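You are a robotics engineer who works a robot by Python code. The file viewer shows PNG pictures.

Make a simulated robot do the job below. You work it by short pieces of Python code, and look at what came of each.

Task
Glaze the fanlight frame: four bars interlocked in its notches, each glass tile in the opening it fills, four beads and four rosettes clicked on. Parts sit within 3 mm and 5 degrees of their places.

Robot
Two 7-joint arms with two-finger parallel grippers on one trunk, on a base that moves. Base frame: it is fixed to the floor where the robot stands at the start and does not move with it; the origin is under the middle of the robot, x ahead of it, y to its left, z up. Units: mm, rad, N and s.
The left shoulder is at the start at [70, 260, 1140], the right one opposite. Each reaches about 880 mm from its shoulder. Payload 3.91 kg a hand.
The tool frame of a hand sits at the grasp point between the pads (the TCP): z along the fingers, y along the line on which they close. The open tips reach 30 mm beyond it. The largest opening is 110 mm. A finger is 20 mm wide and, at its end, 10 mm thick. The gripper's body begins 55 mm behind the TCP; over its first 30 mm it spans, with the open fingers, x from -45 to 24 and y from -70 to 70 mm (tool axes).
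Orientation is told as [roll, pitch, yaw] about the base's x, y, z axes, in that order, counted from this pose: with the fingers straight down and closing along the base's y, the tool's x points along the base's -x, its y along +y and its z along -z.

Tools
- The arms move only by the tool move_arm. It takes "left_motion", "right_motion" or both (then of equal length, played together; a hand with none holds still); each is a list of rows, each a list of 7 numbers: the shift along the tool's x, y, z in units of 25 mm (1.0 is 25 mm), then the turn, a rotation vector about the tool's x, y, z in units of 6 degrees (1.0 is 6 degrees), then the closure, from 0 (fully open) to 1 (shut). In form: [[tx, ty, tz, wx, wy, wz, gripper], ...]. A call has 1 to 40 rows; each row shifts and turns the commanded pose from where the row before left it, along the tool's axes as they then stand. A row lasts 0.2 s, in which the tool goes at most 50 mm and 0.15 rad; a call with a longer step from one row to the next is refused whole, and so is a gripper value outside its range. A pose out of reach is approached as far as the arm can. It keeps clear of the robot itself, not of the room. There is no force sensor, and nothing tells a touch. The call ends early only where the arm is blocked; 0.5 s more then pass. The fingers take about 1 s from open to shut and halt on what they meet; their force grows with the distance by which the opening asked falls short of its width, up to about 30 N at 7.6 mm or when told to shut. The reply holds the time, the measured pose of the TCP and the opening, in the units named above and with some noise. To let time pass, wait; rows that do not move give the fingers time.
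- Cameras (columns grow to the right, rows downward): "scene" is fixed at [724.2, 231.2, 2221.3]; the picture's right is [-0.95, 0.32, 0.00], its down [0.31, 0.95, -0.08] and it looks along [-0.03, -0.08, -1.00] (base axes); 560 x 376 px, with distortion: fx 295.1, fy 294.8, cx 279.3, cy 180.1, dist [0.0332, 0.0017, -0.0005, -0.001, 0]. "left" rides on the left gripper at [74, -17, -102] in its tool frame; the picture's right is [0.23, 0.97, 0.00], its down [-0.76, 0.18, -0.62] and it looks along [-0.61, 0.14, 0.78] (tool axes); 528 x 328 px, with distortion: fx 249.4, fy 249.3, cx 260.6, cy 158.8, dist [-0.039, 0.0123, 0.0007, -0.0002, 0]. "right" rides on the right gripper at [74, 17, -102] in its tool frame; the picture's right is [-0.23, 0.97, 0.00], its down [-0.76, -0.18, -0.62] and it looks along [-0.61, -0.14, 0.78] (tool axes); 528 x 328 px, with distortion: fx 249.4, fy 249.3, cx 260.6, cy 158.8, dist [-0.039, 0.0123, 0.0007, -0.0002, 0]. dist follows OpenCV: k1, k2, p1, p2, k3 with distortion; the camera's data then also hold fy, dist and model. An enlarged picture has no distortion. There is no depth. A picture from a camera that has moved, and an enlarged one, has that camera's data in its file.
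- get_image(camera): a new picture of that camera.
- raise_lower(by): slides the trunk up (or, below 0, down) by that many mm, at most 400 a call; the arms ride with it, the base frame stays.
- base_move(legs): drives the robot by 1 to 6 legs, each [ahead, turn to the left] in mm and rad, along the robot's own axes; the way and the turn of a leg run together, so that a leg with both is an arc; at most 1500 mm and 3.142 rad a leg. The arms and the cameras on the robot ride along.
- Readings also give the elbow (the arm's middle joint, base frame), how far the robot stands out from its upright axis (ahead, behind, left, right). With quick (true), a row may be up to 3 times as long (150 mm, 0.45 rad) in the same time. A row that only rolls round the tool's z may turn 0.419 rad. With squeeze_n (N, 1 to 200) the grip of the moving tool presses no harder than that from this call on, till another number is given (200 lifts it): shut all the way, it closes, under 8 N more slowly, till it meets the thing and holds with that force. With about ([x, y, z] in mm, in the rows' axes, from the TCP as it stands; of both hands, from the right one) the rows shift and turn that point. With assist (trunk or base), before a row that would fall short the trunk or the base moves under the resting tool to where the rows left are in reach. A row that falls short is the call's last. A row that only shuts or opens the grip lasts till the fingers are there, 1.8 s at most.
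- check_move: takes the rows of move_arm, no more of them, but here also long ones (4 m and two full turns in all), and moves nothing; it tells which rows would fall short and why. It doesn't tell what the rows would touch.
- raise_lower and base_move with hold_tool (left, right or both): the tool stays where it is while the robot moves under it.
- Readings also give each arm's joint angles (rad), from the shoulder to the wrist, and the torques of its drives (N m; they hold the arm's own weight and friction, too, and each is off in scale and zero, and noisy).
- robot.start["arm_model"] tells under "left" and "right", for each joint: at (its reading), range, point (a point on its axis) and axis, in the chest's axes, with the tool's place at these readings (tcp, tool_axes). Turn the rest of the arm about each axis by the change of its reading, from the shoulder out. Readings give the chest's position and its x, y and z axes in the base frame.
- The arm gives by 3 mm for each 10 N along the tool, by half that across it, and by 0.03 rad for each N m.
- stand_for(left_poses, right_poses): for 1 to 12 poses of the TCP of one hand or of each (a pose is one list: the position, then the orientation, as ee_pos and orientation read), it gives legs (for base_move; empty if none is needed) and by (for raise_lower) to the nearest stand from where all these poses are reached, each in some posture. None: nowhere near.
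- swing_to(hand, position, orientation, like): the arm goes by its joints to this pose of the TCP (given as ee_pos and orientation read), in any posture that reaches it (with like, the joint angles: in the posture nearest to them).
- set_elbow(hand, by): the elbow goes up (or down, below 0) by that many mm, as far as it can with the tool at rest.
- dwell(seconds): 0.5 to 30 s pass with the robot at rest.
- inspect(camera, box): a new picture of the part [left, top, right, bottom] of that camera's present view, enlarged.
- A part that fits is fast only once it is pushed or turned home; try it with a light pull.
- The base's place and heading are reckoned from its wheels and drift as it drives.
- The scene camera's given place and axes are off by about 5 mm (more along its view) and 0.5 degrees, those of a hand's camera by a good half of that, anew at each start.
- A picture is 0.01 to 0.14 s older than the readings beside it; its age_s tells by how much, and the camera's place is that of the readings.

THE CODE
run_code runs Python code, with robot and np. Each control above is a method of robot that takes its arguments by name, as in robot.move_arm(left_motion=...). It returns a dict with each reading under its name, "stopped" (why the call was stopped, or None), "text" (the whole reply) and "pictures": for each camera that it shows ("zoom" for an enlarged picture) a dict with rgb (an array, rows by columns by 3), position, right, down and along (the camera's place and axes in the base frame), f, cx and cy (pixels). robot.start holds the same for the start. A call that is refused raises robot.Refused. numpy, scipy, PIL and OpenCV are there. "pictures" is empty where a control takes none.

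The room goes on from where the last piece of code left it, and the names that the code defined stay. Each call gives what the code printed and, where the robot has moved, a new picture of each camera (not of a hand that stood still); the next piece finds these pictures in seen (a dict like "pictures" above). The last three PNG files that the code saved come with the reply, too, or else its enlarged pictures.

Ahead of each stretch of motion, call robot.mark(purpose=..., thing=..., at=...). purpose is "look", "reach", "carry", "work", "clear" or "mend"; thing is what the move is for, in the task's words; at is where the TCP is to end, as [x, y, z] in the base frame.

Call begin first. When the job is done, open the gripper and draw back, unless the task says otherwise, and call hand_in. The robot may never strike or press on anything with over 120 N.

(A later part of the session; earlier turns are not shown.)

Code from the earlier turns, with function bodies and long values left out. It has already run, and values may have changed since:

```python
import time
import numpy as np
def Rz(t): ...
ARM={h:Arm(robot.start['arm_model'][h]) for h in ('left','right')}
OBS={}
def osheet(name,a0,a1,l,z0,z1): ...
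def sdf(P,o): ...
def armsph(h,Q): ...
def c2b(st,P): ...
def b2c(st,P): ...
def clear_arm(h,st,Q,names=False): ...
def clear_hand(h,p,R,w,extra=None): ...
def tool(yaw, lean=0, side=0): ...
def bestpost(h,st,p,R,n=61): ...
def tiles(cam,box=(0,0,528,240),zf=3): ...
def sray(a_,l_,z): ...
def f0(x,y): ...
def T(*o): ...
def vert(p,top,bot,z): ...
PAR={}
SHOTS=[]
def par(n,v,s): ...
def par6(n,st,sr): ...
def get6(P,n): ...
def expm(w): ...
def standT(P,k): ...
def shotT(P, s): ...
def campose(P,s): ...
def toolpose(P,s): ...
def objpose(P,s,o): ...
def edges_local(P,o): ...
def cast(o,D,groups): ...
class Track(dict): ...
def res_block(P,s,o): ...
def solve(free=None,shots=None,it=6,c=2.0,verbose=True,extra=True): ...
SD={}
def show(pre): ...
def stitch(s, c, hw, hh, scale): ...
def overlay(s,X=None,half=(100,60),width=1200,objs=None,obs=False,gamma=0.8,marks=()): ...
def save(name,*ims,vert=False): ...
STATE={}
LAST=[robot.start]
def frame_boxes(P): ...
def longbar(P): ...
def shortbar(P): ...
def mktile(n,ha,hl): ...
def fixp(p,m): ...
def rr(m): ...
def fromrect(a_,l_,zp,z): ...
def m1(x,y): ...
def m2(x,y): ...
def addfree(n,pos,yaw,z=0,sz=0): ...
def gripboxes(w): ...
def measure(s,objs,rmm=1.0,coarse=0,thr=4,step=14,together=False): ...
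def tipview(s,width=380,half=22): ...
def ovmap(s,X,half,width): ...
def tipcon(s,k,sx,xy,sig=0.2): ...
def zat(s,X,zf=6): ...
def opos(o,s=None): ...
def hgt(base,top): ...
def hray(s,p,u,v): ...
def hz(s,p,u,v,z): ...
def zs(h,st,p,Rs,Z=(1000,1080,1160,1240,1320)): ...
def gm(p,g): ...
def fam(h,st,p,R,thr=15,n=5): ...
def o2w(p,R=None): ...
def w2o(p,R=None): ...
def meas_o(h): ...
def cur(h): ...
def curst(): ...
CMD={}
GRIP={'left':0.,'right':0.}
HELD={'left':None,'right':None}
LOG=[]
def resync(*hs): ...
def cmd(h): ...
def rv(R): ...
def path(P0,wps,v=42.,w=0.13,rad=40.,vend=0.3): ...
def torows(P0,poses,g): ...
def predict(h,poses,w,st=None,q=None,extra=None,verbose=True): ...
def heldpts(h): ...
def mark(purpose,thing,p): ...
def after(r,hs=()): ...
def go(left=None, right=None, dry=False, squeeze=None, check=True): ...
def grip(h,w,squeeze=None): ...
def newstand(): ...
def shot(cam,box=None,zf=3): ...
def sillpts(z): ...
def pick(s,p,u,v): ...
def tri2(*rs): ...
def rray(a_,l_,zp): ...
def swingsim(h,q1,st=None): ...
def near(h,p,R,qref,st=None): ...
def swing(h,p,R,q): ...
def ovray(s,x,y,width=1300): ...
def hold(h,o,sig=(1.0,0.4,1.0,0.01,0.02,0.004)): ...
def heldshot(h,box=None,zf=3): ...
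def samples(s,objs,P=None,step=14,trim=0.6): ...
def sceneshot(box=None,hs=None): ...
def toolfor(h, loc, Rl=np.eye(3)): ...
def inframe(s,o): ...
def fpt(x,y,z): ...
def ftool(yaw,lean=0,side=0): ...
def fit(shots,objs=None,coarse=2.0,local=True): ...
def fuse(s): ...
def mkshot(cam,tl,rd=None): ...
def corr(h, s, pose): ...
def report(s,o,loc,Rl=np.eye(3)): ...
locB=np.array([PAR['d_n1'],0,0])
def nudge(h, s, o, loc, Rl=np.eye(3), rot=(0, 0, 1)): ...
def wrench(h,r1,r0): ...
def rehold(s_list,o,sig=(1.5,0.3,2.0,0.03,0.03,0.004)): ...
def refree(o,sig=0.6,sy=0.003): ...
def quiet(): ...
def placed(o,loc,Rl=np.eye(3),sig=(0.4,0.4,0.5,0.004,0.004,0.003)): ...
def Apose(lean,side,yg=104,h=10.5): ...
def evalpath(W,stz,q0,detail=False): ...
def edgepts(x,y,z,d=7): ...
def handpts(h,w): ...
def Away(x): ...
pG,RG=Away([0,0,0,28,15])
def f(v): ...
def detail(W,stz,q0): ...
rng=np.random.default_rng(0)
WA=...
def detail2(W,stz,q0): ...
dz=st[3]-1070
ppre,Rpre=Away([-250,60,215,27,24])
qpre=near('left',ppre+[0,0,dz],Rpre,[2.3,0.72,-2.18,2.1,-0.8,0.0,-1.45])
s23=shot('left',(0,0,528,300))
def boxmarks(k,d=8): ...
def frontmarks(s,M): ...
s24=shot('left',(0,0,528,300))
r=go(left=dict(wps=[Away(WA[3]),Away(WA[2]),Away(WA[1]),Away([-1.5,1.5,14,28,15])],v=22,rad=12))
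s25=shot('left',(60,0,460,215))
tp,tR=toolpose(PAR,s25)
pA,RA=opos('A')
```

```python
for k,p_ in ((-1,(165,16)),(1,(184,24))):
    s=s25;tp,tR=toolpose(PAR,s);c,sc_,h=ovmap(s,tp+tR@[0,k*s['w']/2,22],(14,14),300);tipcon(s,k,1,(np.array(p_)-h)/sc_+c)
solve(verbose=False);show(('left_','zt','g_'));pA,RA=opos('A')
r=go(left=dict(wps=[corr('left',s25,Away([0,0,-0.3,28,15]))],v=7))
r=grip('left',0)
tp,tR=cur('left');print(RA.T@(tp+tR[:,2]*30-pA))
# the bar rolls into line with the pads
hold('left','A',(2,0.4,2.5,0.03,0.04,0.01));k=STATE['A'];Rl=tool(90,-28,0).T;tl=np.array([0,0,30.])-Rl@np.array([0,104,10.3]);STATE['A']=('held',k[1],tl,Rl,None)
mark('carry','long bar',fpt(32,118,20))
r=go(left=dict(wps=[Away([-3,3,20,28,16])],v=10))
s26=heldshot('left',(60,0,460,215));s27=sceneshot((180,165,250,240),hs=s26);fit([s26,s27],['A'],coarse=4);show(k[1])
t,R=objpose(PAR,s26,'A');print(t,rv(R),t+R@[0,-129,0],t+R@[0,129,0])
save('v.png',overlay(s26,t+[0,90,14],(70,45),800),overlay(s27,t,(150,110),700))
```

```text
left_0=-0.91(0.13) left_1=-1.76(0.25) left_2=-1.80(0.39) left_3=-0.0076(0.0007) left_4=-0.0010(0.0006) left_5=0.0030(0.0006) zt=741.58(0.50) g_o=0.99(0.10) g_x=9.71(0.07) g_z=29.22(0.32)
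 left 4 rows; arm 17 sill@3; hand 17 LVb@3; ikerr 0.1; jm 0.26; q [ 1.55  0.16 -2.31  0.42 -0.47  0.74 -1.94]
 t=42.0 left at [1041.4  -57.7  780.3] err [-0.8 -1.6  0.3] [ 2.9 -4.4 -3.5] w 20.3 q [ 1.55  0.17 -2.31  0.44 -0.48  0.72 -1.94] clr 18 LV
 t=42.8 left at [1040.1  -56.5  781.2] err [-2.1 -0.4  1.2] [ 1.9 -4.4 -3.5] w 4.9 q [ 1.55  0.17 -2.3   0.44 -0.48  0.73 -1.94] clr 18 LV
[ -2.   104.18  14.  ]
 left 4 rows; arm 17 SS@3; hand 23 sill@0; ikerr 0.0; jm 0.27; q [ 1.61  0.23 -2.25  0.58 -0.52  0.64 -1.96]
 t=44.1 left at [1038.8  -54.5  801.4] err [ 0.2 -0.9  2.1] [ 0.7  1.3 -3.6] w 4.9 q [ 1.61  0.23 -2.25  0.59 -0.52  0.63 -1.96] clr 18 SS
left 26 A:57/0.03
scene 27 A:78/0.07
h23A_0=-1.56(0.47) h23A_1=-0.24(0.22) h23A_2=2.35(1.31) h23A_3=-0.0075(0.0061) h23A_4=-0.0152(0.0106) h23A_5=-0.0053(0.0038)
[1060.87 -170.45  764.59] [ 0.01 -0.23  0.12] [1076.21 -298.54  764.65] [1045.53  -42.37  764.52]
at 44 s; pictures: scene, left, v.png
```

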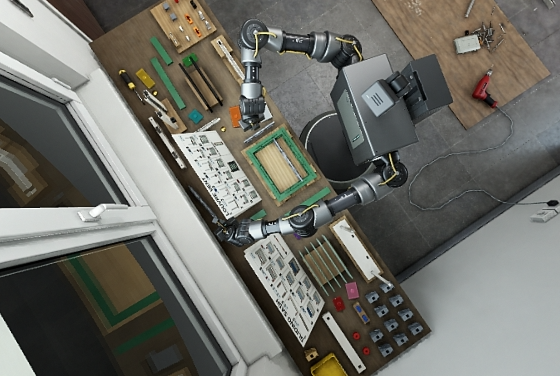

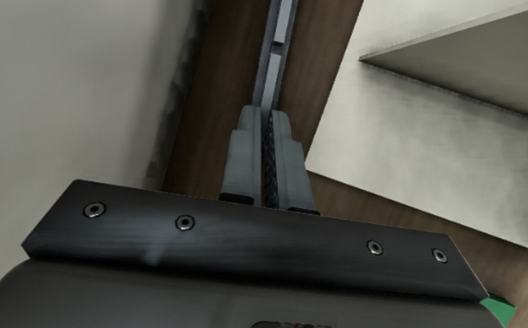

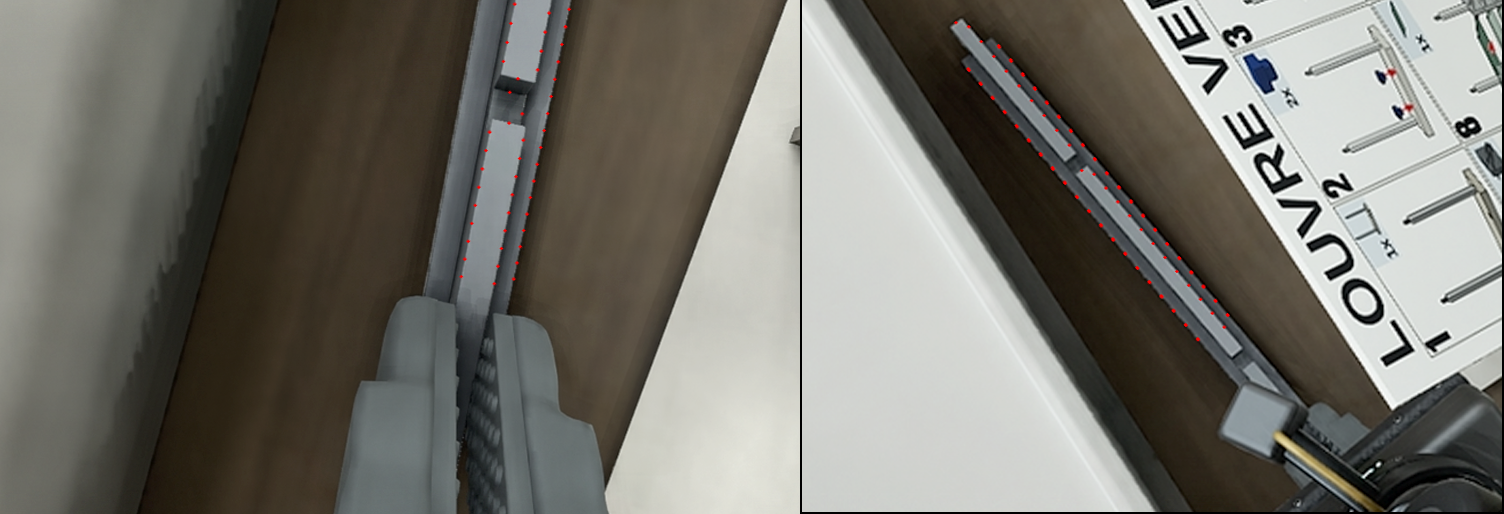

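```python
def Away2(x):
    R=Rz(np.radians(x[5]))@RA@tool(90,-x[3],x[4]);return pA+RA@[0,104,12.3]+np.array(x[:3])-R[:,2]*30,R
barT=heldpts('left');HP=np.vstack([handpts('left',6),barT]);_Aw=Away;Away=Away2
OBS['LV']=(OBS['LV'][0],OBS['LV'][1],OBS['LV'][2]*[0.7,1,1]);OB=[o for k,o in OBS.items() if k in('LV','SS','sill','wall','strutL','strutS')]
qn=np.array(LAST[0]['left_joint angles']);stz=curst()[3]
W=np.array([[-3,3,20,28,16,0],[-9,6,45,27.5,17,-1],[-18,11,80,27,17,-2],[-24,28,124,27,18,-4],[-30,45,170,27,20,-9],[-36,55,225,27,21,-11],[-40,55,300,27,22,-11]],float)
best=evalpath(W,stz,qn);t0=time.time();n=0
while time.time()-t0<120:
    W2=W.copy();i=rng.integers(1,len(W2));W2[i]+=rng.normal(size=6)*[3,4,0,1.5,2,2]*(rng.random(6)<0.5)
    if i<len(W2)-1 and rng.random()<0.5: W2[i+1:]+=W2[i]-W[i]
    c=evalpath(W2,stz,qn)+0.004*(np.diff(W2[:,3:],axis=0)**2).sum()+0.002*(np.diff(W2[:,:2],2,axis=0)**2).sum()+1e-5*(W2[:,1]**2).sum();n+=1
    if c<best or n==1: best=c;W=W2
print(n,best);detail(W,stz,qn);WX=W;quiet()
```

```text
1833 2.9991416509564384
[-3.  3. 20. 28. 16.  0.] LV 40 SS 102 sill 23 strutL 38 | arm 17 SS jm 0.31
[-6.1  6.4 28.2 27.6 16.7  0.7] LV 33 SS 98 sill 20 strutL 38 | arm 15 SS jm 0.34
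[-9.3  9.9 36.8 27.1 17.4  1.5] LV 27 SS 91 sill 20 strutL 39 | arm 14 SS jm 0.36
[-12.4  13.3  45.   26.7  18.1   2.2] LV 22 SS 85 sill 22 strutL 41 | arm 14 SS jm 0.37
[-15.4  17.7  56.6  25.8  17.1   3.5] LV 19 SS 79 sill 19 strutL 41 | arm 14 LV jm 0.37
[-18.5  22.3  68.4  24.9  16.    4.8] LV 16[104, 3, -128] SS 73 sill 16[24, -57, -84] strutL 41 | arm 17 LV jm 0.36
[-21.5  26.8  80.   24.1  15.    6.1] LV 14[24, 57, -91] SS 69 sill 14[24, -57, -69] strutL 41 | arm 20 SS jm 0.36
[-24.7  31.8  94.5  23.7  15.    5.4] LV 13[62, 3, -121] SS 62 sill 12[24, -57, -55] strutL 40 | arm 22 SS jm 0.35
[-27.9  37.  109.5  23.3  14.9   4.7] LV 14[62, 3, -106] SS 54 sill 14[24, -57, -55] strutL 39 | arm 27 SS jm 0.35
[-31.   42.1 124.   22.9  14.9   4.1] LV 15[62, 3, -92] SS 48 sill 17 strutL 39 | arm 35 SS jm 0.34
[-34.1  47.1 139.2  23.   15.3   3.4] LV 21 SS 41 sill 21 strutL 37 | arm 44 SS jm 0.34
[-37.3  52.2 154.8  23.1  15.7   2.7] LV 29 SS 36 sill 26 strutL 36 | arm 51 SS jm 0.34
[-40.4  57.2 170.   23.2  16.1   2.1] LV 37 SS 36 sill 33 strutL 34 | arm 57 SS jm 0.34
[-43.1  62.1 188.2  23.3  16.1   1.2] LV 44 SS 39 sill 34 strutL 34 | arm 67 SS jm 0.34
[-45.8  67.2 206.8  23.3  16.2   0.3] LV 43 SS 41 sill 28 strutL 34 | arm 80 SS jm 0.33
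[-48.4  72.2 225.   23.4  16.2  -0.5] LV 41 SS 46 sill 30 strutL 32 | arm 94 SS jm 0.32
[-50.7  76.7 249.8  23.6  16.4  -0.5] LV 30 SS 63 sill 32 strutL 34 | arm 104 trunk jm 0.31
[-53.1  81.4 275.2  23.8  16.6  -0.5] LV 30 SS 78 sill 38 strutL 36 | arm 102 trunk jm 0.29
[-55.4  86.  300.   24.   16.7  -0.5] LV 42 SS 81 sill 56 strutL 45 | arm 99 trunk jm 0.27
at 44 s; pictures: none, as the robot has not moved
```

```python
xe=[-46,60,182,25,16,0]
detail(np.array([WX[4],xe,[-46,60,315,25,16,0]],float),1135,qn)
r=go(left=dict(wps=[Away(WX[1]),Away(WX[2]),Away(WX[3]),Away(xe)],v=22,rad=12))
s28=heldshot('left',(60,0,460,215));print(measure(s28,['A'],0.7,1));
if not r['stopped']:
    r=robot.raise_lower(by=133,hold_tool='right');after(r);resync();print(cur('left')[0],cur('right')[0],curst())
    s29=heldshot('left',(60,0,460,215));s30=sceneshot((160,160,250,250),hs=s29);n=rehold([s29,s30],'A');fit([s29,s30],['A'],coarse=3);show(n)
    t,R=objpose(PAR,s29,'A');print(t,rv(R),t+R@[0,-129,0],t+R@[0,129,0])
quiet()
```

```text
[-40.4  57.2 170.   23.2  16.1   2.1] LV 37 SS 36 sill 33 strutL 34 | arm 57 SS jm 0.42
[-42.3  58.1 174.   23.8  16.    1.4] LV 40 SS 36 sill 36 strutL 32 | arm 58 SS jm 0.42
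[-44.2  59.1 178.   24.4  16.    0.7] LV 43 SS 35 sill 39 strutL 30 | arm 59 SS jm 0.43
[-46.  60. 182.  25.  16.   0.] LV 44 SS 34 sill 40 strutL 27 | arm 60 SS jm 0.43
[-46.   60.  225.9  25.   16.    0. ] LV 33 SS 54 sill 27 strutL 34 | arm 96 SS jm 0.42
[-46.   60.  271.1  25.   16.    0. ] LV 34 SS 87 sill 31 strutL 41 | arm 107 trunk jm 0.41
[-46.  60. 315.  25.  16.   0.] LV 59 SS 112 sill 66 strutL 64 | arm 100 trunk jm 0.38
 left 11 rows; arm 14 SS@1; hand 12 sill@4; ikerr 0.0; jm 0.34; q [ 2.01  0.45 -2.21  1.05 -0.78  0.56 -1.96]
 t=46.7 left at [995.5   2.6 961.9] err [-0.1  0.6 -0.1] [1.4 0.4 2. ] w 4.9 q [ 2.    0.45 -2.21  1.06 -0.78  0.56 -1.95] clr 58 SS
A:57/0.02[-0.0, -0.0]
[ 995.81    2.2  1095.53] [ 652.2  -350.21  859.34] [np.float64(204.99778001561646), np.float64(-57.91345886122889), np.float64(-0.2765148637979445), np.float64(1200.417613601908)]
left 29 A:56/0.05
scene 30 A:57/0.10
h26A325_0=0.05(0.39) h26A325_1=-0.07(0.19) h26A325_2=-1.27(1.12) h26A325_3=-0.0036(0.0049) h26A325_4=-0.0084(0.0090) h26A325_5=0.0013(0.0029)
[1018.86 -111.   1053.46] [ 0.08 -0.24  0.12] [1034.86 -238.74 1045.4 ] [1002.85   16.75 1061.52]
at 49 s; pictures: scene, left
```

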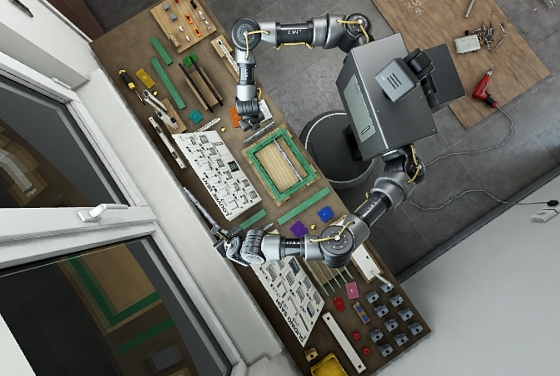

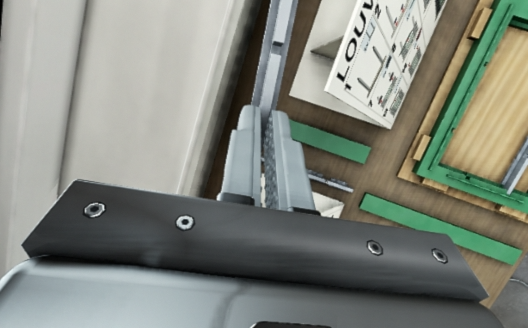

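```python
Away=_Aw
locA=np.array([PAR['d_n2'],0,0]);p1_,R1_=toolfor('left',locA+[0,0,9]);p0,R0_=cmd('left')
mark('carry','long bar',toolfor('left',locA+[0,0,-16])[0])
Rm=R0_@expm(0.5*rv(R0_.T@R1_))
r=go(left=dict(wps=[(p0+[-170,-5,0],Rm,60),(p1_+[0,0,75],R1_,40),(p1_,R1_)],vend=0.2))
def multi(h,others=(),box=None,scene=True,sbox=None):
    s=heldshot(h,box);out=[s]
    for o in others:
        s2=shot(o);s2['state']={k:v for k,v in s2['state'].items() if v[0]!='held'}
        for k,v in s['state'].items():
            if v[0]=='held': s2['state'][k]=v[:4]+(s,)
        out.append(s2)
    if scene: out.append(sceneshot(sbox,hs=s))
    return out
M=multi('left',['right']);n=rehold(M,'A',(0.7,0.2,1.0,0.004,0.01,0.003));fit(M,['F','A','B'],coarse=2);show(n);report(M[0],'A',locA)
save('v.png',overlay(M[1],fpt(32,-125,10),(40,40),500),overlay(M[2],fpt(32,-120,10),(40,40),500),overlay(M[0],fpt(32,100,10),(60,50),600))
```

```text
left 15 rows; arm 113 trunk@0; hand 40 LV@1; ikerr 0.0; jm 0.33; q [ 1.53  0.72 -2.18  2.07 -0.47 -0.27 -1.77]
 t=52.9 left at [673.7 -15.4 812.3] err [ 0.2  1.  -1.7] [-6.7 -3.8 -2.5] w 4.8 q [ 1.52  0.73 -2.18  2.07 -0.46 -0.27 -1.78] clr 138 post2
left 31 F:672/0.14 A:56/0.03 B:149/0.06
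right 32 F:122/0.11 A:5/0.03
scene 33 F:184/0.11 A:66/0.11 B:45/0.13
h27A343_0=-0.43(0.11) h27A343_1=0.1975(0.0847) h27A343_2=1.92(0.44) h27A343_3=0.0024(0.0028) h27A343_4=-0.0007(0.0043) h27A343_5=-0.0001(0.0018)
A off [-0.48  0.79  6.93] rot mrad [-5.8 -5.6 -1.2]
at 53 s; pictures: scene, left, v.png
```

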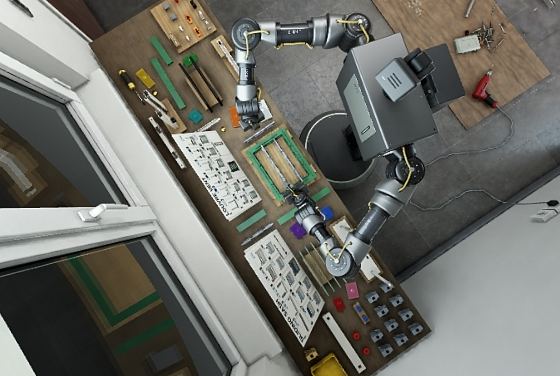

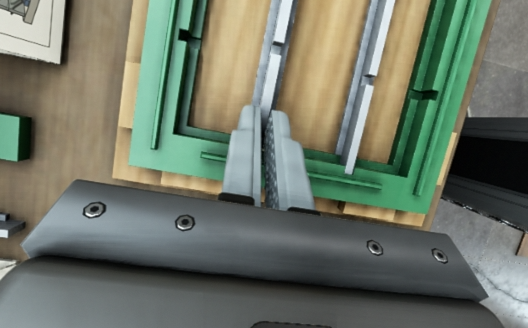

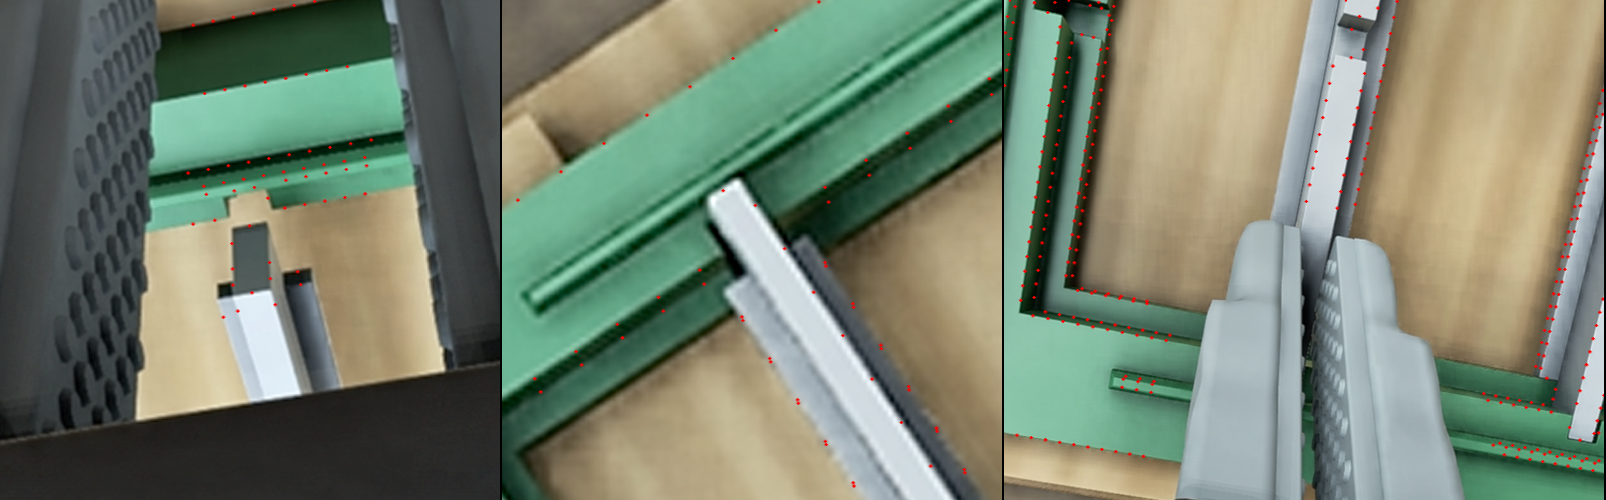

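```python
r=go(left=dict(wps=[nudge('left',M[0],'A',locA+[0,0,2.2])],v=3))
M=multi('left',['right']);fit(M,['F','A','B'],coarse=1.5);report(M[0],'A',locA);quiet()
```

```text
left 4 rows; arm 140 post2@3; hand 133 LV@3; ikerr 0.0; jm 0.38; q [ 1.52  0.71 -2.18  2.05 -0.46 -0.27 -1.78]
 t=53.7 left at [675.1 -15.7 809.6] err [1.3 1.5 0.4] [-6.7 -3.8 -3.8] w 4.9 q [ 1.51  0.72 -2.18  2.05 -0.45 -0.27 -1.79] clr 137 post2
left 34 F:692/0.11 A:56/0.05 B:149/0.05
right 35 F:119/0.09 A:6/0.12
scene 36 F:189/0.10 A:70/0.17 B:46/0.12
A off [ 0.53 -0.76  2.21] rot mrad [-5.6 -6.9 -0.4]
at 54 s; pictures: scene, left
```

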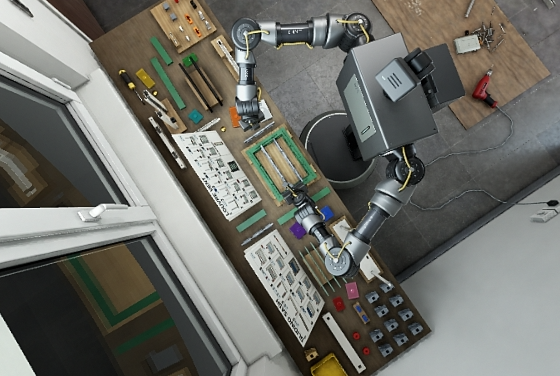

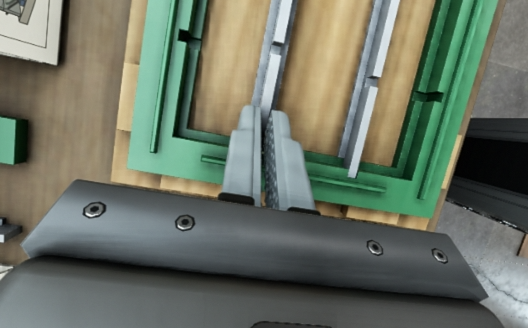

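```python
def solo(s,o,loc,Rl=np.eye(3)):
    # estimate of o relative to the frame from this one shot (height and tilt kept)
    t,R=inframe(s,o);n='tmp_'
    for i,sg in enumerate((2,2,0,0,0,0.01)): par(n+str(i),0,sg)
    s2=dict(s);s2['state']=dict(s['state']);s2['state'][o]=('in',n,t,R);s2['obs']={k:s['obs'][k] for k in (o,'F') if k in s['obs']}
    k=s['state']['F'][1];par('tmpF.a',PAR[k+'a'],2);par('tmpF.l',PAR[k+'l'],2);par('tmpF.y',PAR[k+'y'],0.01);par('tmpF.z',PAR[k+'z'],0);s2['state']['F']=('free','tmpF.')
    solve(free=lambda k:k.startswith('tmp'),shots=[s2],verbose=False,extra=False);t,R=inframe(s2,o)
    print('  ',s['cam'],s['id'],np.round(t-loc,2),'yaw %.1f'%(rv(R@Rl.T)[2]*1e3),'sd %.2f %.2f %.1f'%(SD['tmp_0'],SD['tmp_1'],SD['tmp_5']*1e3))
for s in SHOTS[31:37]: solo(s,'A',locA)
save('v.png',overlay(SHOTS[33],fpt(32,-122,10),(20,20),380,obs=True),overlay(SHOTS[36],fpt(32,-122,10),(20,20),380,obs=True),overlay(SHOTS[32],fpt(32,-125,10),(20,20),380,obs=True),overlay(SHOTS[35],fpt(32,-125,10),(20,20),380,obs=True))
```

```text
left 31 [-0.63  0.71  6.52] yaw -2.2 sd 0.16 0.10 2.4
   right 32 [-0.46  0.9   6.52] yaw -0.7 sd 1.06 0.23 8.4
   scene 33 [-0.32  0.27  6.52] yaw -2.0 sd 0.18 0.30 2.6
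   left 34 [ 0.51 -0.68  2.21] yaw -0.9 sd 0.16 0.10 2.4
   right 35 [ 0.88 -1.36  2.21] yaw -2.9 sd 0.95 0.23 7.8
   scene 36 [ 0.77 -0.93  2.21] yaw -0.2 sd 0.17 0.30 2.4
at 54 s; pictures: v.png
```

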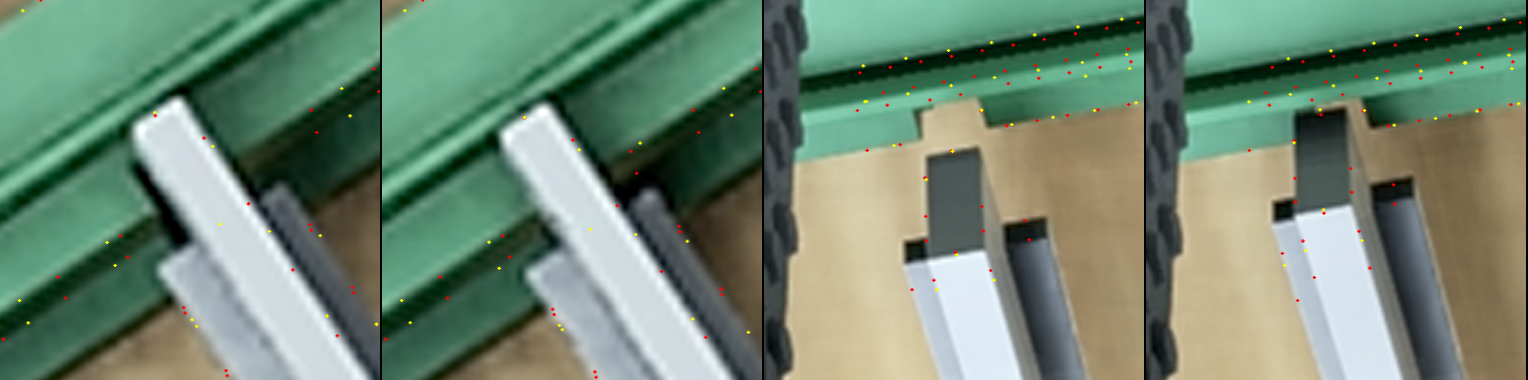

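```python
def dq_for(h,d,w=(0,0,0)):
    q=np.array(LAST[0][h+'_joint angles']);p,R,P,J=ARM[h].jac(q);Q=Rz(-curst()[2]);dq=np.linalg.pinv(J)@np.r_[Q@np.array(d,float)/300,Q@np.array(w,float)]
    return dq,Q.T@J[:3]*300,Q.T@J[3:]
for d in ((0,0,-1),(1,0,0),(0,1,0),(0.35,-0.8,-4.8),(-0.6,0.8,-1.2),(0,0,-5)): print(d,dq_for('left',d)[0]*1e3)
print(dq_for('left',d)[1]/1e3);print(dq_for('left',d)[2]);quiet()
```

```text
(0, 0, -1) [-2.39 -0.54 -0.36 -2.03  1.73 -0.34 -2.05]
(1, 0, 0) [ 0.56 -0.13  0.25 -2.99 -0.14  3.1  -0.81]
(0, 1, 0) [ 0.23  2.74 -0.73  0.87  0.4   0.65 -2.1 ]
(0.35, -0.8, -4.8) [-11.47  -4.84  -1.06 -11.49   7.92  -1.08  -8.44]
(-0.6, 0.8, -1.2) [-3.02  1.62 -1.16  0.06  2.48 -1.75 -3.65]
(0, 0, -5) [-11.95  -2.7   -1.8  -10.15   8.64  -1.71 -10.25]
[[ 0.38  0.2   0.18 -0.45  0.05 -0.19  0.  ]
 [-0.11  0.35 -0.34 -0.09 -0.22 -0.03 -0.  ]
 [ 0.37 -0.01  0.31  0.11  0.13  0.02  0.  ]]
[[-0.27  0.06 -0.9  -0.29 -0.95 -0.21 -0.01]
 [-0.96 -0.02 -0.43  0.53 -0.04  0.85  0.5 ]
 [-0.    1.    0.05 -0.79  0.32 -0.49  0.87]]
at 54 s; pictures: none, as the robot has not moved
```

```python
def goslow(h,steps,**kw):
    # steps: list of (p,R), one row each
    rows=torows(cmd(h),steps,[GRIP[h]]*len(steps));r=robot.move_arm(**{h+'_motion':rows},**kw);CMD[h]=w2o(*steps[-1]);after(r,[h])
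    if r['stopped']: resync(h)
    return r
def down(P,zs): return [(P[0]+[0,0,z],P[1]) for z in zs]
P=nudge('left',M[0],'A',locA+[-0.08,0.1,0],rot=(0,0,0))
r=goslow('left',down(P,[5,7,7,5,3.2,1.7]))
M=multi('left',['right']);fit(M,['F','A','B'],coarse=1.5);report(M[0],'A',locA)
for s in M: solo(s,'A',locA)
quiet()
```

```text
t=55.4 left at [674.4 -16.2 806.5] err [ 1.1  0.2 -2.1] [-3.7 -5.6 -4.8] w 4.8 q [ 1.5   0.72 -2.18  2.05 -0.45 -0.27 -1.8 ] clr 135 post2
left 37 F:687/0.11 A:56/0.07 B:150/0.04
right 38 F:121/0.09 A:8/0.10
scene 39 F:189/0.10 A:64/0.26 B:45/0.10
A off [-0.37 -0.12  0.25] rot mrad [-4.3 -8.1  0.5]
   left 37 [-0.36 -0.04  0.25] yaw 0.3 sd 0.16 0.10 2.4
   right 38 [-0.18 -0.51  0.25] yaw -0.2 sd 0.93 0.23 7.7
   scene 39 [ 0.01 -0.16  0.25] yaw 0.1 sd 0.19 0.30 2.6
at 55 s; pictures: scene
```

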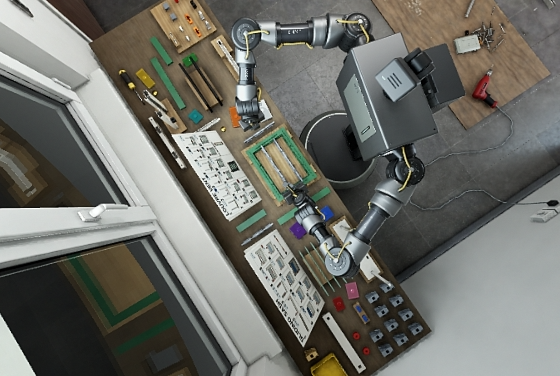

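```python
mark('work','long bar',toolfor('left',locA+[0,0,-16])[0])
P=cmd('left');P=(P[0]+[0.15,0.2,0],P[1]);r=goslow('left',down(P,[-1.2,-2.6,-4.2]))
M=multi('left',['right']);n=rehold(M,'A',(0.3,0.1,0.5,0.002,0.02,0.002));fit(M,['F','A','B'],coarse=2);report(M[0],'A',locA);show(n)
save('v.png',overlay(M[1],fpt(32,-125,5),(25,25),450),overlay(M[2],fpt(32,-120,5),(25,25),450))
```

```text
t=56.3 left at [673.2 -15.5 803.1] err [-0.2  0.7 -1.3] [-7.7 -6.4 -2.3] w 4.8 q [ 1.49  0.72 -2.18  2.05 -0.45 -0.28 -1.8 ] clr 133 post2
left 40 F:708/0.13 A:56/0.03 B:148/0.05
right 41 F:121/0.10 A:7/0.04
scene 42 F:186/0.10 A:69/0.11 B:45/0.07
A off [-0.56  0.06 -3.98] rot mrad [-3.9 -9.5  1.3]
h30A395_0=-0.19(0.11) h30A395_1=-0.0381(0.0594) h30A395_2=0.45(0.35) h30A395_3=0.0005(0.0017) h30A395_4=-0.0020(0.0037) h30A395_5=-0.0003(0.0012)
at 56 s; pictures: scene, left, v.png
```

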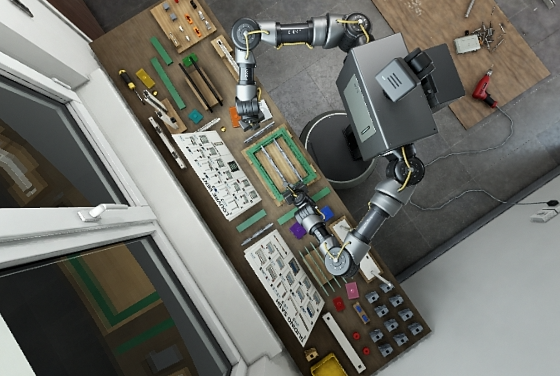

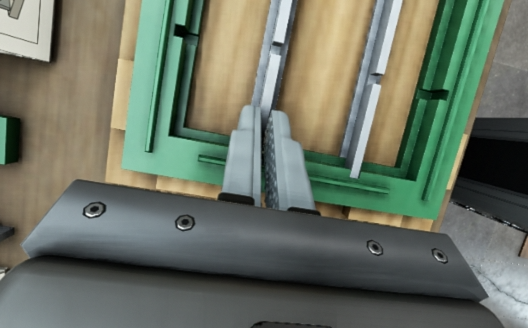

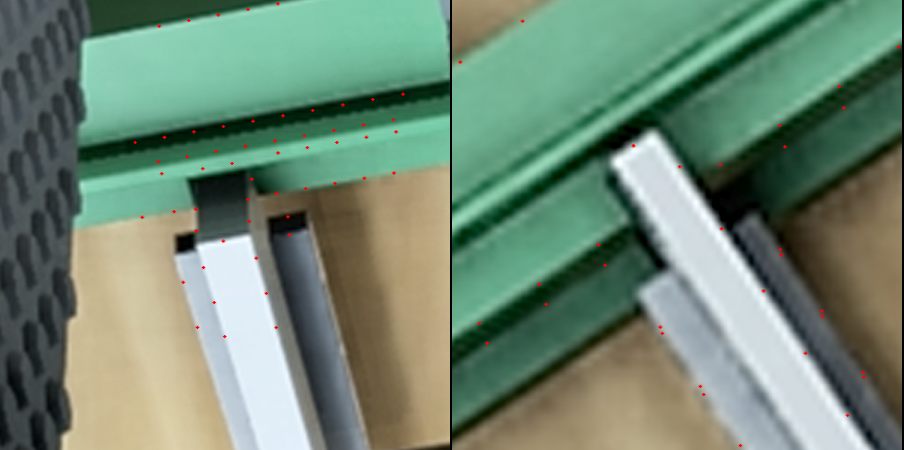

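```python
P=nudge('left',M[0],'A',locA+[0,0,0],rot=(0,0,0))
r=goslow('left',down(P,[-7,-11,-14.5,-16.3]))
M=multi('left',['right']);n=rehold(M,'A',(0.3,0.1,0.5,0.002,0.02,0.002));fit(M,['F','A','B'],coarse=2);report(M[0],'A',locA);show(n)
for s in M: solo(s,'A',locA)
pC,RC=opos('C');print(pC,PAR['C.y'])
def Cpose(dz=0,lean=22):
    pC,RC=opos('C');R=RC@tool(180,-lean);return pC+RC@[-68,0,9.4]+[0,0,dz]-R[:,2]*30,R
print(clear_hand('left',*Cpose(),20));fam('left',curst(),*Cpose());quiet()
```

```text
t=57.3 left at [673.6 -16.8 792.2] err [-0.4 -0.6  0.1] [-5.7 -5.5 -4.8] w 4.8 q [ 1.47  0.72 -2.18  2.02 -0.43 -0.27 -1.83] clr 129 post2
left 43 F:674/0.12 A:56/0.03 B:145/0.05
right 44 F:124/0.09 A:9/0.07
scene 45 F:187/0.14 A:79/0.12 B:46/0.08
A off [ -0.34  -0.53 -14.54] rot mrad [-5.4 -9.5 -0.2]
h31A413_0=-0.01(0.11) h31A413_1=0.0347(0.0586) h31A413_2=0.08(0.35) h31A413_3=0.0004(0.0017) h31A413_4=0.0016(0.0037) h31A413_5=0.0004(0.0012)
   left 43 [ -0.39  -0.5  -14.54] yaw -0.9 sd 0.16 0.10 2.4
   right 44 [  0.01  -0.6  -14.54] yaw -3.3 sd 0.73 0.31 6.8
   scene 45 [ -0.21  -0.59 -14.54] yaw -0.7 sd 0.18 0.31 2.5
[931.53  84.06 741.58] 0.00191871297979334
(np.float64(4.1), 'SS')
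    [ 0.33  0.1   0.01  1.67 -0.07 -1.63 -2.81] 33 [498. 167. 856.]
    [ 0.36  0.06  0.16  1.64 -0.62 -1.63 -2.43] 37 [506. 157. 860.]
    [ 0.41  0.16 -0.3   1.59  0.99 -1.64  2.71] 34 [525. 172. 869.]
    [ 0.47  0.16 -0.38  1.52  1.35 -1.66  2.42] 35 [544. 166. 880.]
    [ 1.65  0.49 -2.45  1.63 -0.66 -0.36 -0.19] 79 [ 717.  234. 1205.]
at 57 s; pictures: scene, left
```

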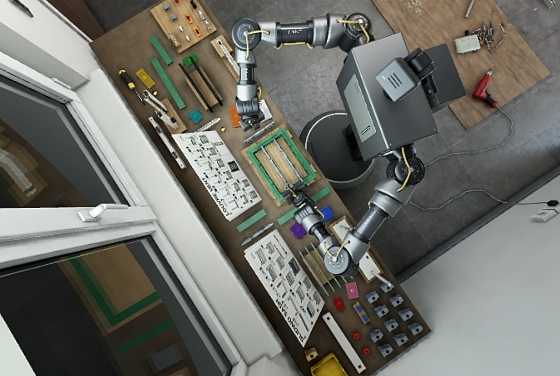

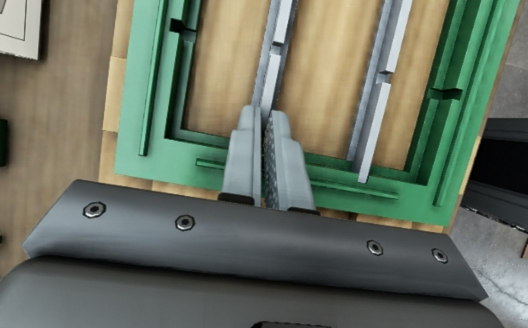

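```python
P=cmd('left');P=(P[0]+[0.4,0.9,0],P[1]);r=goslow('left',down(P,[-0.5,-2.0]))
M=multi('left',['right']);n=rehold(M,'A',(0.3,0.1,0.5,0.002,0.02,0.002));fit(M,['F','A','B'],coarse=1);report(M[0],'A',locA)
for s in M: solo(s,'A',locA)
quiet()
```

```text
t=57.8 left at [673.7 -16.6 792.1] err [-0.7 -1.3  2. ] [-10.8  -6.3  -3.3] w 4.9 q [ 1.46  0.72 -2.18  2.02 -0.43 -0.27 -1.83] clr 128 post2
left 46 F:675/0.14 A:57/0.03 B:145/0.06
right 47 F:122/0.09 A:10/0.07
scene 48 F:188/0.13 A:79/0.13 B:46/0.07
A off [ -0.24  -0.48 -14.45] rot mrad [-4.7 -9.5 -0.3]
   left 46 [ -0.3   -0.44 -14.45] yaw -1.0 sd 0.15 0.10 2.4
   right 47 [ -0.04  -0.66 -14.45] yaw -2.0 sd 0.72 0.31 6.8
   scene 48 [ -0.15  -0.55 -14.45] yaw -0.6 sd 0.18 0.31 2.5
at 58 s; pictures: scene
```

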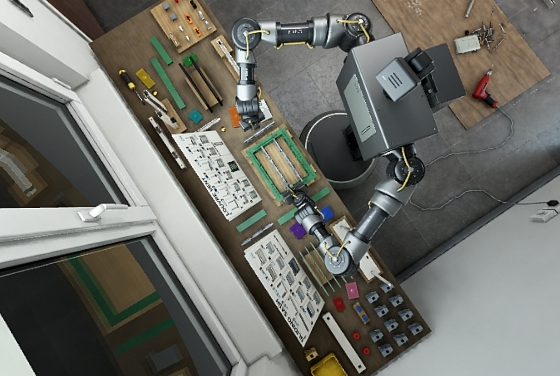

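```python
P=cmd('left');r=goslow('left',down((P[0]+[0.1,0.3,0],P[1]),[2.5,4.0,2.2]))
M=multi('left',['right']);n=rehold(M,'A',(0.3,0.1,0.5,0.002,0.02,0.002));fit(M,['F','A','B'],coarse=1);report(M[0],'A',locA)
for s in M: solo(s,'A',locA)
quiet()
```

```text
t=58.5 left at [674.8 -16.8 791.7] err [ 0.3 -1.8 -0.7] [-10.7  -2.   -4.7] w 4.8 q [ 1.46  0.72 -2.18  2.02 -0.43 -0.27 -1.83] clr 127 post2
left 49 F:687/0.14 A:57/0.02 B:145/0.05
right 50 F:125/0.10 A:11/0.07
scene 51 F:187/0.13 A:78/0.11 B:45/0.06
A off [  0.26   0.12 -14.81] rot mrad [ 0.6 -7.  -1. ]
   left 49 [  0.22   0.19 -14.81] yaw -1.7 sd 0.15 0.10 2.3
   right 50 [  0.37  -0.13 -14.81] yaw -1.8 sd 0.69 0.31 6.3
   scene 51 [  0.32   0.08 -14.81] yaw -1.0 sd 0.18 0.31 2.5
at 59 s; pictures: scene
```

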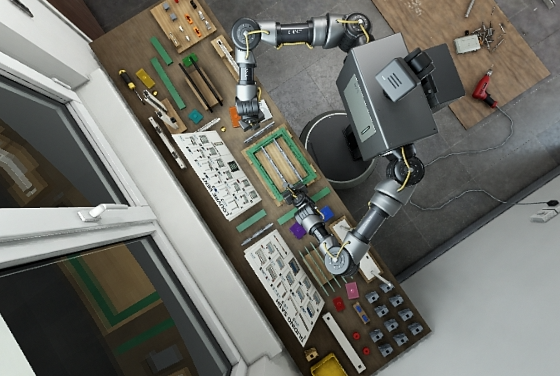

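```python
mark('clear','long bar',cmd('left')[0]+[0,10,50])
r=grip('left',15);placed('A',locA+[0.2,0.1,-16])
def Dpose(dz=0):
    p,R=opos('D');return p+R@[-4,0,36.0]+[0,0,dz],R@tool(180)
pc,Rc=cmd('left');pC1=Cpose(22);pC1=(pC1[0]+[-9,-2,0],pC1[1]);pC2=(pC1[0]+[-40,-12,45],pC1[1])
mark('reach','short bars',Cpose()[0])
r=go(left=dict(wps=[(pc+[0,5,50],Rc,25),pC2+(30,),pC1],vend=0.15),right=dict(wps=[Dpose(50),Dpose(20)],w=22,vend=0.15))
s52=shot('left');s53=shot('right');s54=sceneshot();fit([s52,s53,s54],None,coarse=2,local=False);show(('C.','D.','zt'))
for o,l_ in (('A',locA),('B',locB)): report(s54,o,l_)
save('v.png',overlay(s52,opos('C')[0]+[-50,0,14],(70,50),750),overlay(s54,fpt(0,0,0),(180,120),750))
```

```text
t=59.1 left at [676.  -15.7 789.9] err [ 1.5 -0.7 -2.5] [ 0.3 -1.3 -2.2] w 15.0 q [ 1.47  0.71 -2.18  2.01 -0.44 -0.27 -1.83] clr 130 post2
 left 17 rows; arm 98 SS@16; hand 13 SS@16; ikerr 0.0; jm 0.39; q [ 1.58  0.61 -2.17  1.69 -0.88 -0.44 -0.25]
 right 15 rows; arm 94 trunk@14; hand 138 cradle@14; ikerr 0.1; jm 0.22; q [ 1.45  0.32 -1.9   1.65 -1.21 -0.14  2.61]
 t=62.9 left at [844.8  81.3 799.5] err [ 1.5 -0.6 -1.3] [-3.9 -2.4 -1.6] w 15.0 q [ 1.55  0.62 -2.15  1.68 -0.88 -0.45 -0.28] clr 97 SS
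 t=62.9 right at [ 644.1 -332.4  797.5] err [ 0.4 -0.8 -0. ] [ 1.8 -0.3  4.2] w 22.0 q [ 1.44  0.32 -1.89  1.64 -1.22 -0.14  2.6 ] clr 94 trunk
left 52 C:74/0.06 E2:113/0.17
right 53 F:198/0.09 A:111/0.09 B:19/0.02 D:116/0.05 white:55/0.03 orange:84/0.19
scene 54 F:295/0.14 A:67/0.08 B:47/0.09 D:11/0.13 E1:10/0.21 orange:1/0.67
zt=741.64(0.39) C.a=931.52(0.35) C.l=84.12(0.37) C.y=0.0017(0.0013) C.z=0.0000(0.0000) D.a=639.68(0.37) D.l=-331.60(0.32) D.y=3.1495(0.0009) D.z=0.0000(0.0000)
A off [  0.33   0.08 -15.26] rot mrad [-0.2  0.9 -0.9]
B off [  0.27   0.4  -15.3 ] rot mrad [ 0.9  0.6 -0. ]
at 63 s; pictures: scene, right, left, v.png
```

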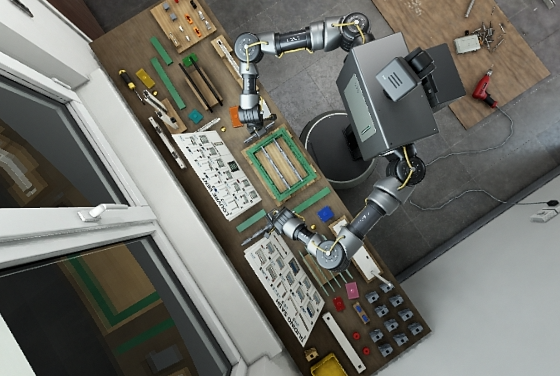

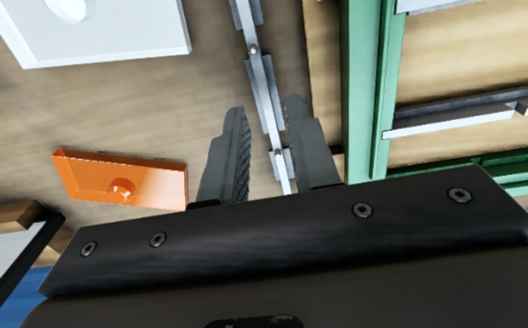

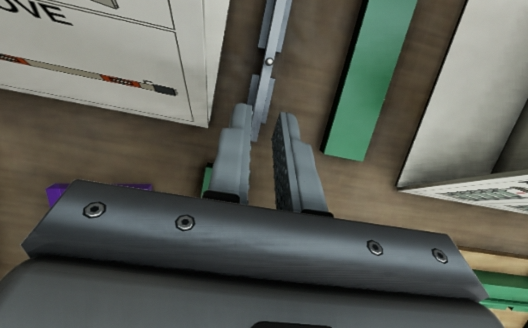

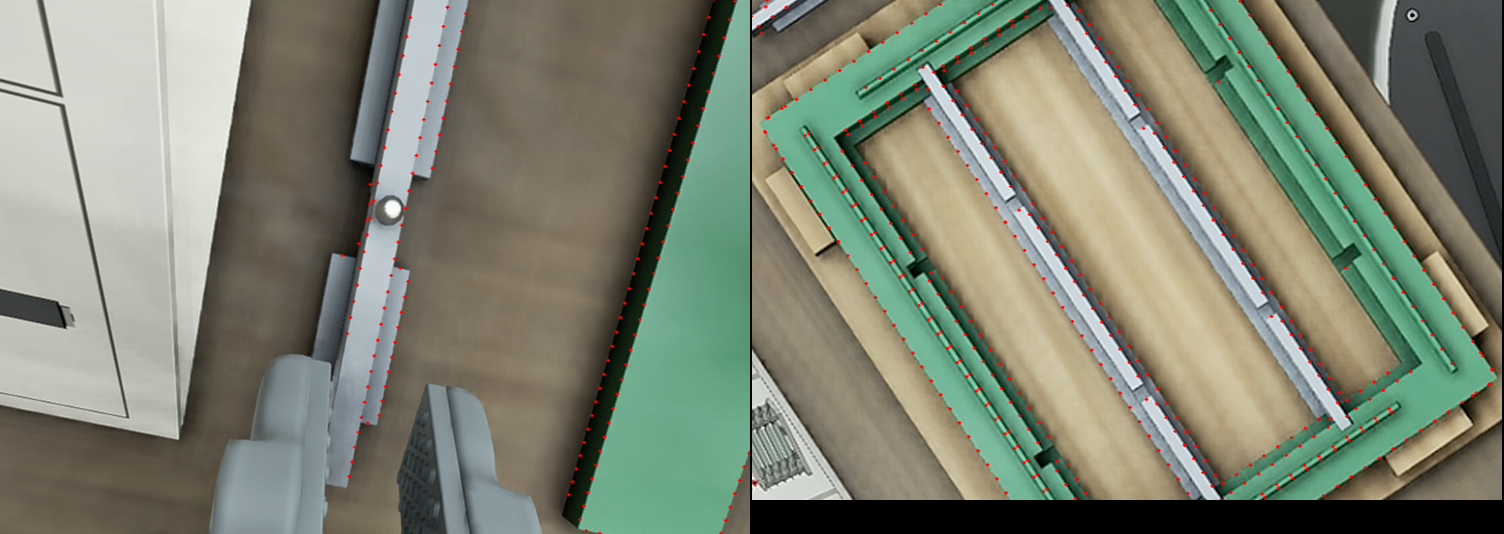

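```python
r=go(left=dict(wps=[corr('left',s52,Cpose(-0.3))],v=10),right=dict(wps=[corr('right',s53,Dpose(0))],v=10))
def grip2(wl,wr,**kw):
    gl,gr=[float(np.clip(1-w/110.,0,1)) for w in (wl,wr)];r=robot.move_arm(left_motion=[[0.]*6+[gl]],right_motion=[[0.]*6+[gr]],**kw);GRIP.update(left=gl,right=gr);after(r,['left','right']);return r
r=grip2(0,0)
def hold(h,o,sig=(1.0,0.4,1.0,0.01,0.02,0.004),square=True):
    tp,tR=cur(h);t,R=opos(o);n='h%d%s_'%(len(LOG),o);tl=tR.T@(t-tp);Rl=tR.T@R
    if square:
        # pads square the part: its axis nearest to tool y becomes tool y, and it is centred
        i=abs(Rl[1]).argmax();v=Rl[:,i]*np.sign(Rl[1,i]);Rl=expm(np.cross(v,[0,1.,0]))@Rl;tl[1]=0
    for i in range(6): par(n+str(i),0,sig[i])
    STATE[o]=('held',n,tl,Rl,None);HELD[h]=o
    return tl
print(hold('left','C',(1,0.4,1,0.006,0.006,0.004)),hold('right','D',(1,0.4,0.8,0.006,0.005,0.004)))
locD=np.array([0,PAR['d_m1'],0]);locC=np.array([0,PAR['d_m2'],0])
pD,RD=toolfor('right',locD+[0,0,14]);p0,R0_=cmd('right');pl,Rl_=cmd('left')
mid=(0.5*(p0+pD)+[0,-10,55],Rz(np.pi/2)@R0_)
mark('carry','short bar',toolfor('right',locD+[0,0,-16])[0])
kw=dict(left=dict(wps=[(pl+[-22,-6,45],Rl_,25),(pl+[-110,20,70],Rl_)],v=20),right=dict(wps=[(p0+[0,0,60],Rz(0.1)@R0_,25),mid+(10,),(pD+[0,0,30],RD,15),(pD,RD)],om=0.145))
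PS=go(**kw,dry=True);quiet()
```

```text
left 5 rows; arm 81 SS@4; hand 6 SS@4; ikerr 0.1; jm 0.41; q [ 1.51  0.59 -2.16  1.61 -0.84 -0.44 -0.31]
 right 5 rows; arm 92 trunk@4; hand 132 cradle@4; ikerr 0.1; jm 0.25; q [ 1.4   0.31 -1.91  1.6  -1.19 -0.17  2.57]
 t=64.3 left at [851.9  85.4 777.9] err [ 0.4  1.5 -1.9] [-7.2 -1.3 -5.7] w 15.0 q [ 1.5   0.6  -2.15  1.61 -0.83 -0.44 -0.33] clr 80 SS
 t=64.3 right at [ 642.9 -332.6  777.9] err [-0.8 -1.5  0.9] [-2.1 -5.3 -4. ] w 22.0 q [ 1.4   0.32 -1.9   1.61 -1.19 -0.18  2.58] clr 93 trunk
 t=65.1 left at [852.1  85.6 777.7] err [ 0.7  1.6 -2.1] [-5.3 -4.3 -4.9] w 5.2 q [ 1.5   0.6  -2.15  1.61 -0.83 -0.44 -0.33] clr 79 SS
 t=65.1 right at [ 643.3 -332.6  777.9] err [-0.4 -1.5  0.9] [-2.1 -5.3 -4. ] w 5.1 q [ 1.4   0.31 -1.9   1.61 -1.19 -0.18  2.58] clr 93 trunk
[59.98  0.   63.31] [ 3.87  0.   36.25]
 left 10 rows; arm 87 SS@0; hand 1 SS@9; ikerr 0.1; jm 0.34; q [ 1.66  0.69 -2.16  2.15 -1.13 -0.6   0.12]
 right 25 rows; arm 39 trunk@24; hand 84 LV@0; ikerr 0.0; jm 0.21; q [ 1.65 -0.1  -2.17  1.65 -0.96  0.05 -0.11]
 check: every row is in reach
at 65 s; pictures: scene, right, left
```

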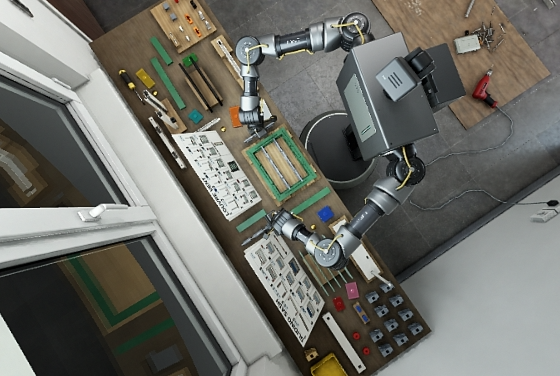

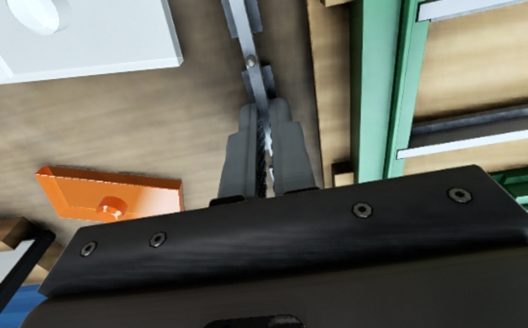

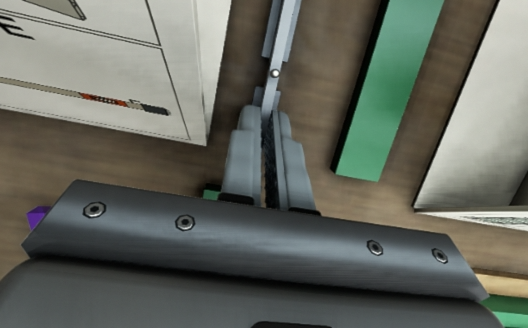

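```python
src=open('lib5.py').read();i=src.index('def go(');j=src.index('def grip(')
fn=src[i:j].replace("        g1=GRIP[h]","        for z_ in m.get('tail',()): poses.append((m['wps'][-1][0]+np.array([0,0,z_]),m['wps'][-1][1]));uu=np.r_[uu,99]\n        g1=GRIP[h]");exec(fn);open('lib8.py','w').write(fn)
kw=dict(left=dict(wps=[(pl+[-22,-6,45],Rl_,25),(pl+[-130,-10,60],Rl_)],v=20),right=dict(wps=[(p0+[0,0,60],Rz(0.1)@R0_,25),mid+(10,),(pD+[0,0,30],RD,15),(pD,RD)],om=0.145,tail=(-3.5,-6)))
r=go(**kw)
M=multi('right');fit(M,['F','A','B','D'],coarse=2);report(M[0],'D',locD)
for s in M: solo(s,'D',locD)
for o,l_ in (('A',locA),('B',locB)): report(M[0],o,l_)
save('v.png',overlay(M[0],None,width=1100),overlay(M[1],fpt(0,-49,0),(110,110),500))
```

```text
left 10 rows; arm 87 SS@0; hand 12 SS@0; ikerr 0.0; jm 0.29; q [ 1.62  0.57 -2.16  2.17 -1.18 -0.63  0.28]
 right 27 rows; arm 38 trunk@26; hand 84 LV@0; ikerr 0.0; jm 0.21; q [ 1.64 -0.1  -2.18  1.63 -0.96  0.04 -0.11]
 t=70.9 left at [722.3  75.  838.6] err [ 0.8  1.1 -1.2] [-5.3 -0.3 -5.9] w 5.2 q [ 1.64  0.58 -2.18  2.18 -1.15 -0.64  0.26] clr 129 trunk
 t=70.9 right at [ 639.  -183.2  813. ] err [ 1.7 -0.  -0.6] [-1.4 -1.9 -3.2] w 5.1 q [ 1.66 -0.11 -2.19  1.64 -0.94  0.05 -0.1 ] clr 37 trunk
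right 55 F:527/0.08 A:358/0.03 B:181/0.08 D:47/0.03
scene 56 F:175/0.12 A:36/0.05 B:22/0.08 D:9/0.13
D off [1.76 0.62 7.88] rot mrad [-2.9 -1.8 -5. ]
   right 55 [1.8  0.63 7.88] yaw -4.6 sd 0.09 0.12 3.1
   scene 56 [1.86 0.61 7.88] yaw -6.1 sd 0.50 0.57 7.9
A off [  0.29   0.05 -15.22] rot mrad [ 0.6  2.6 -0.4]
B off [  0.28   0.4  -15.3 ] rot mrad [ 0.8  0.8 -0. ]
at 71 s; pictures: scene, right, left, v.png
```

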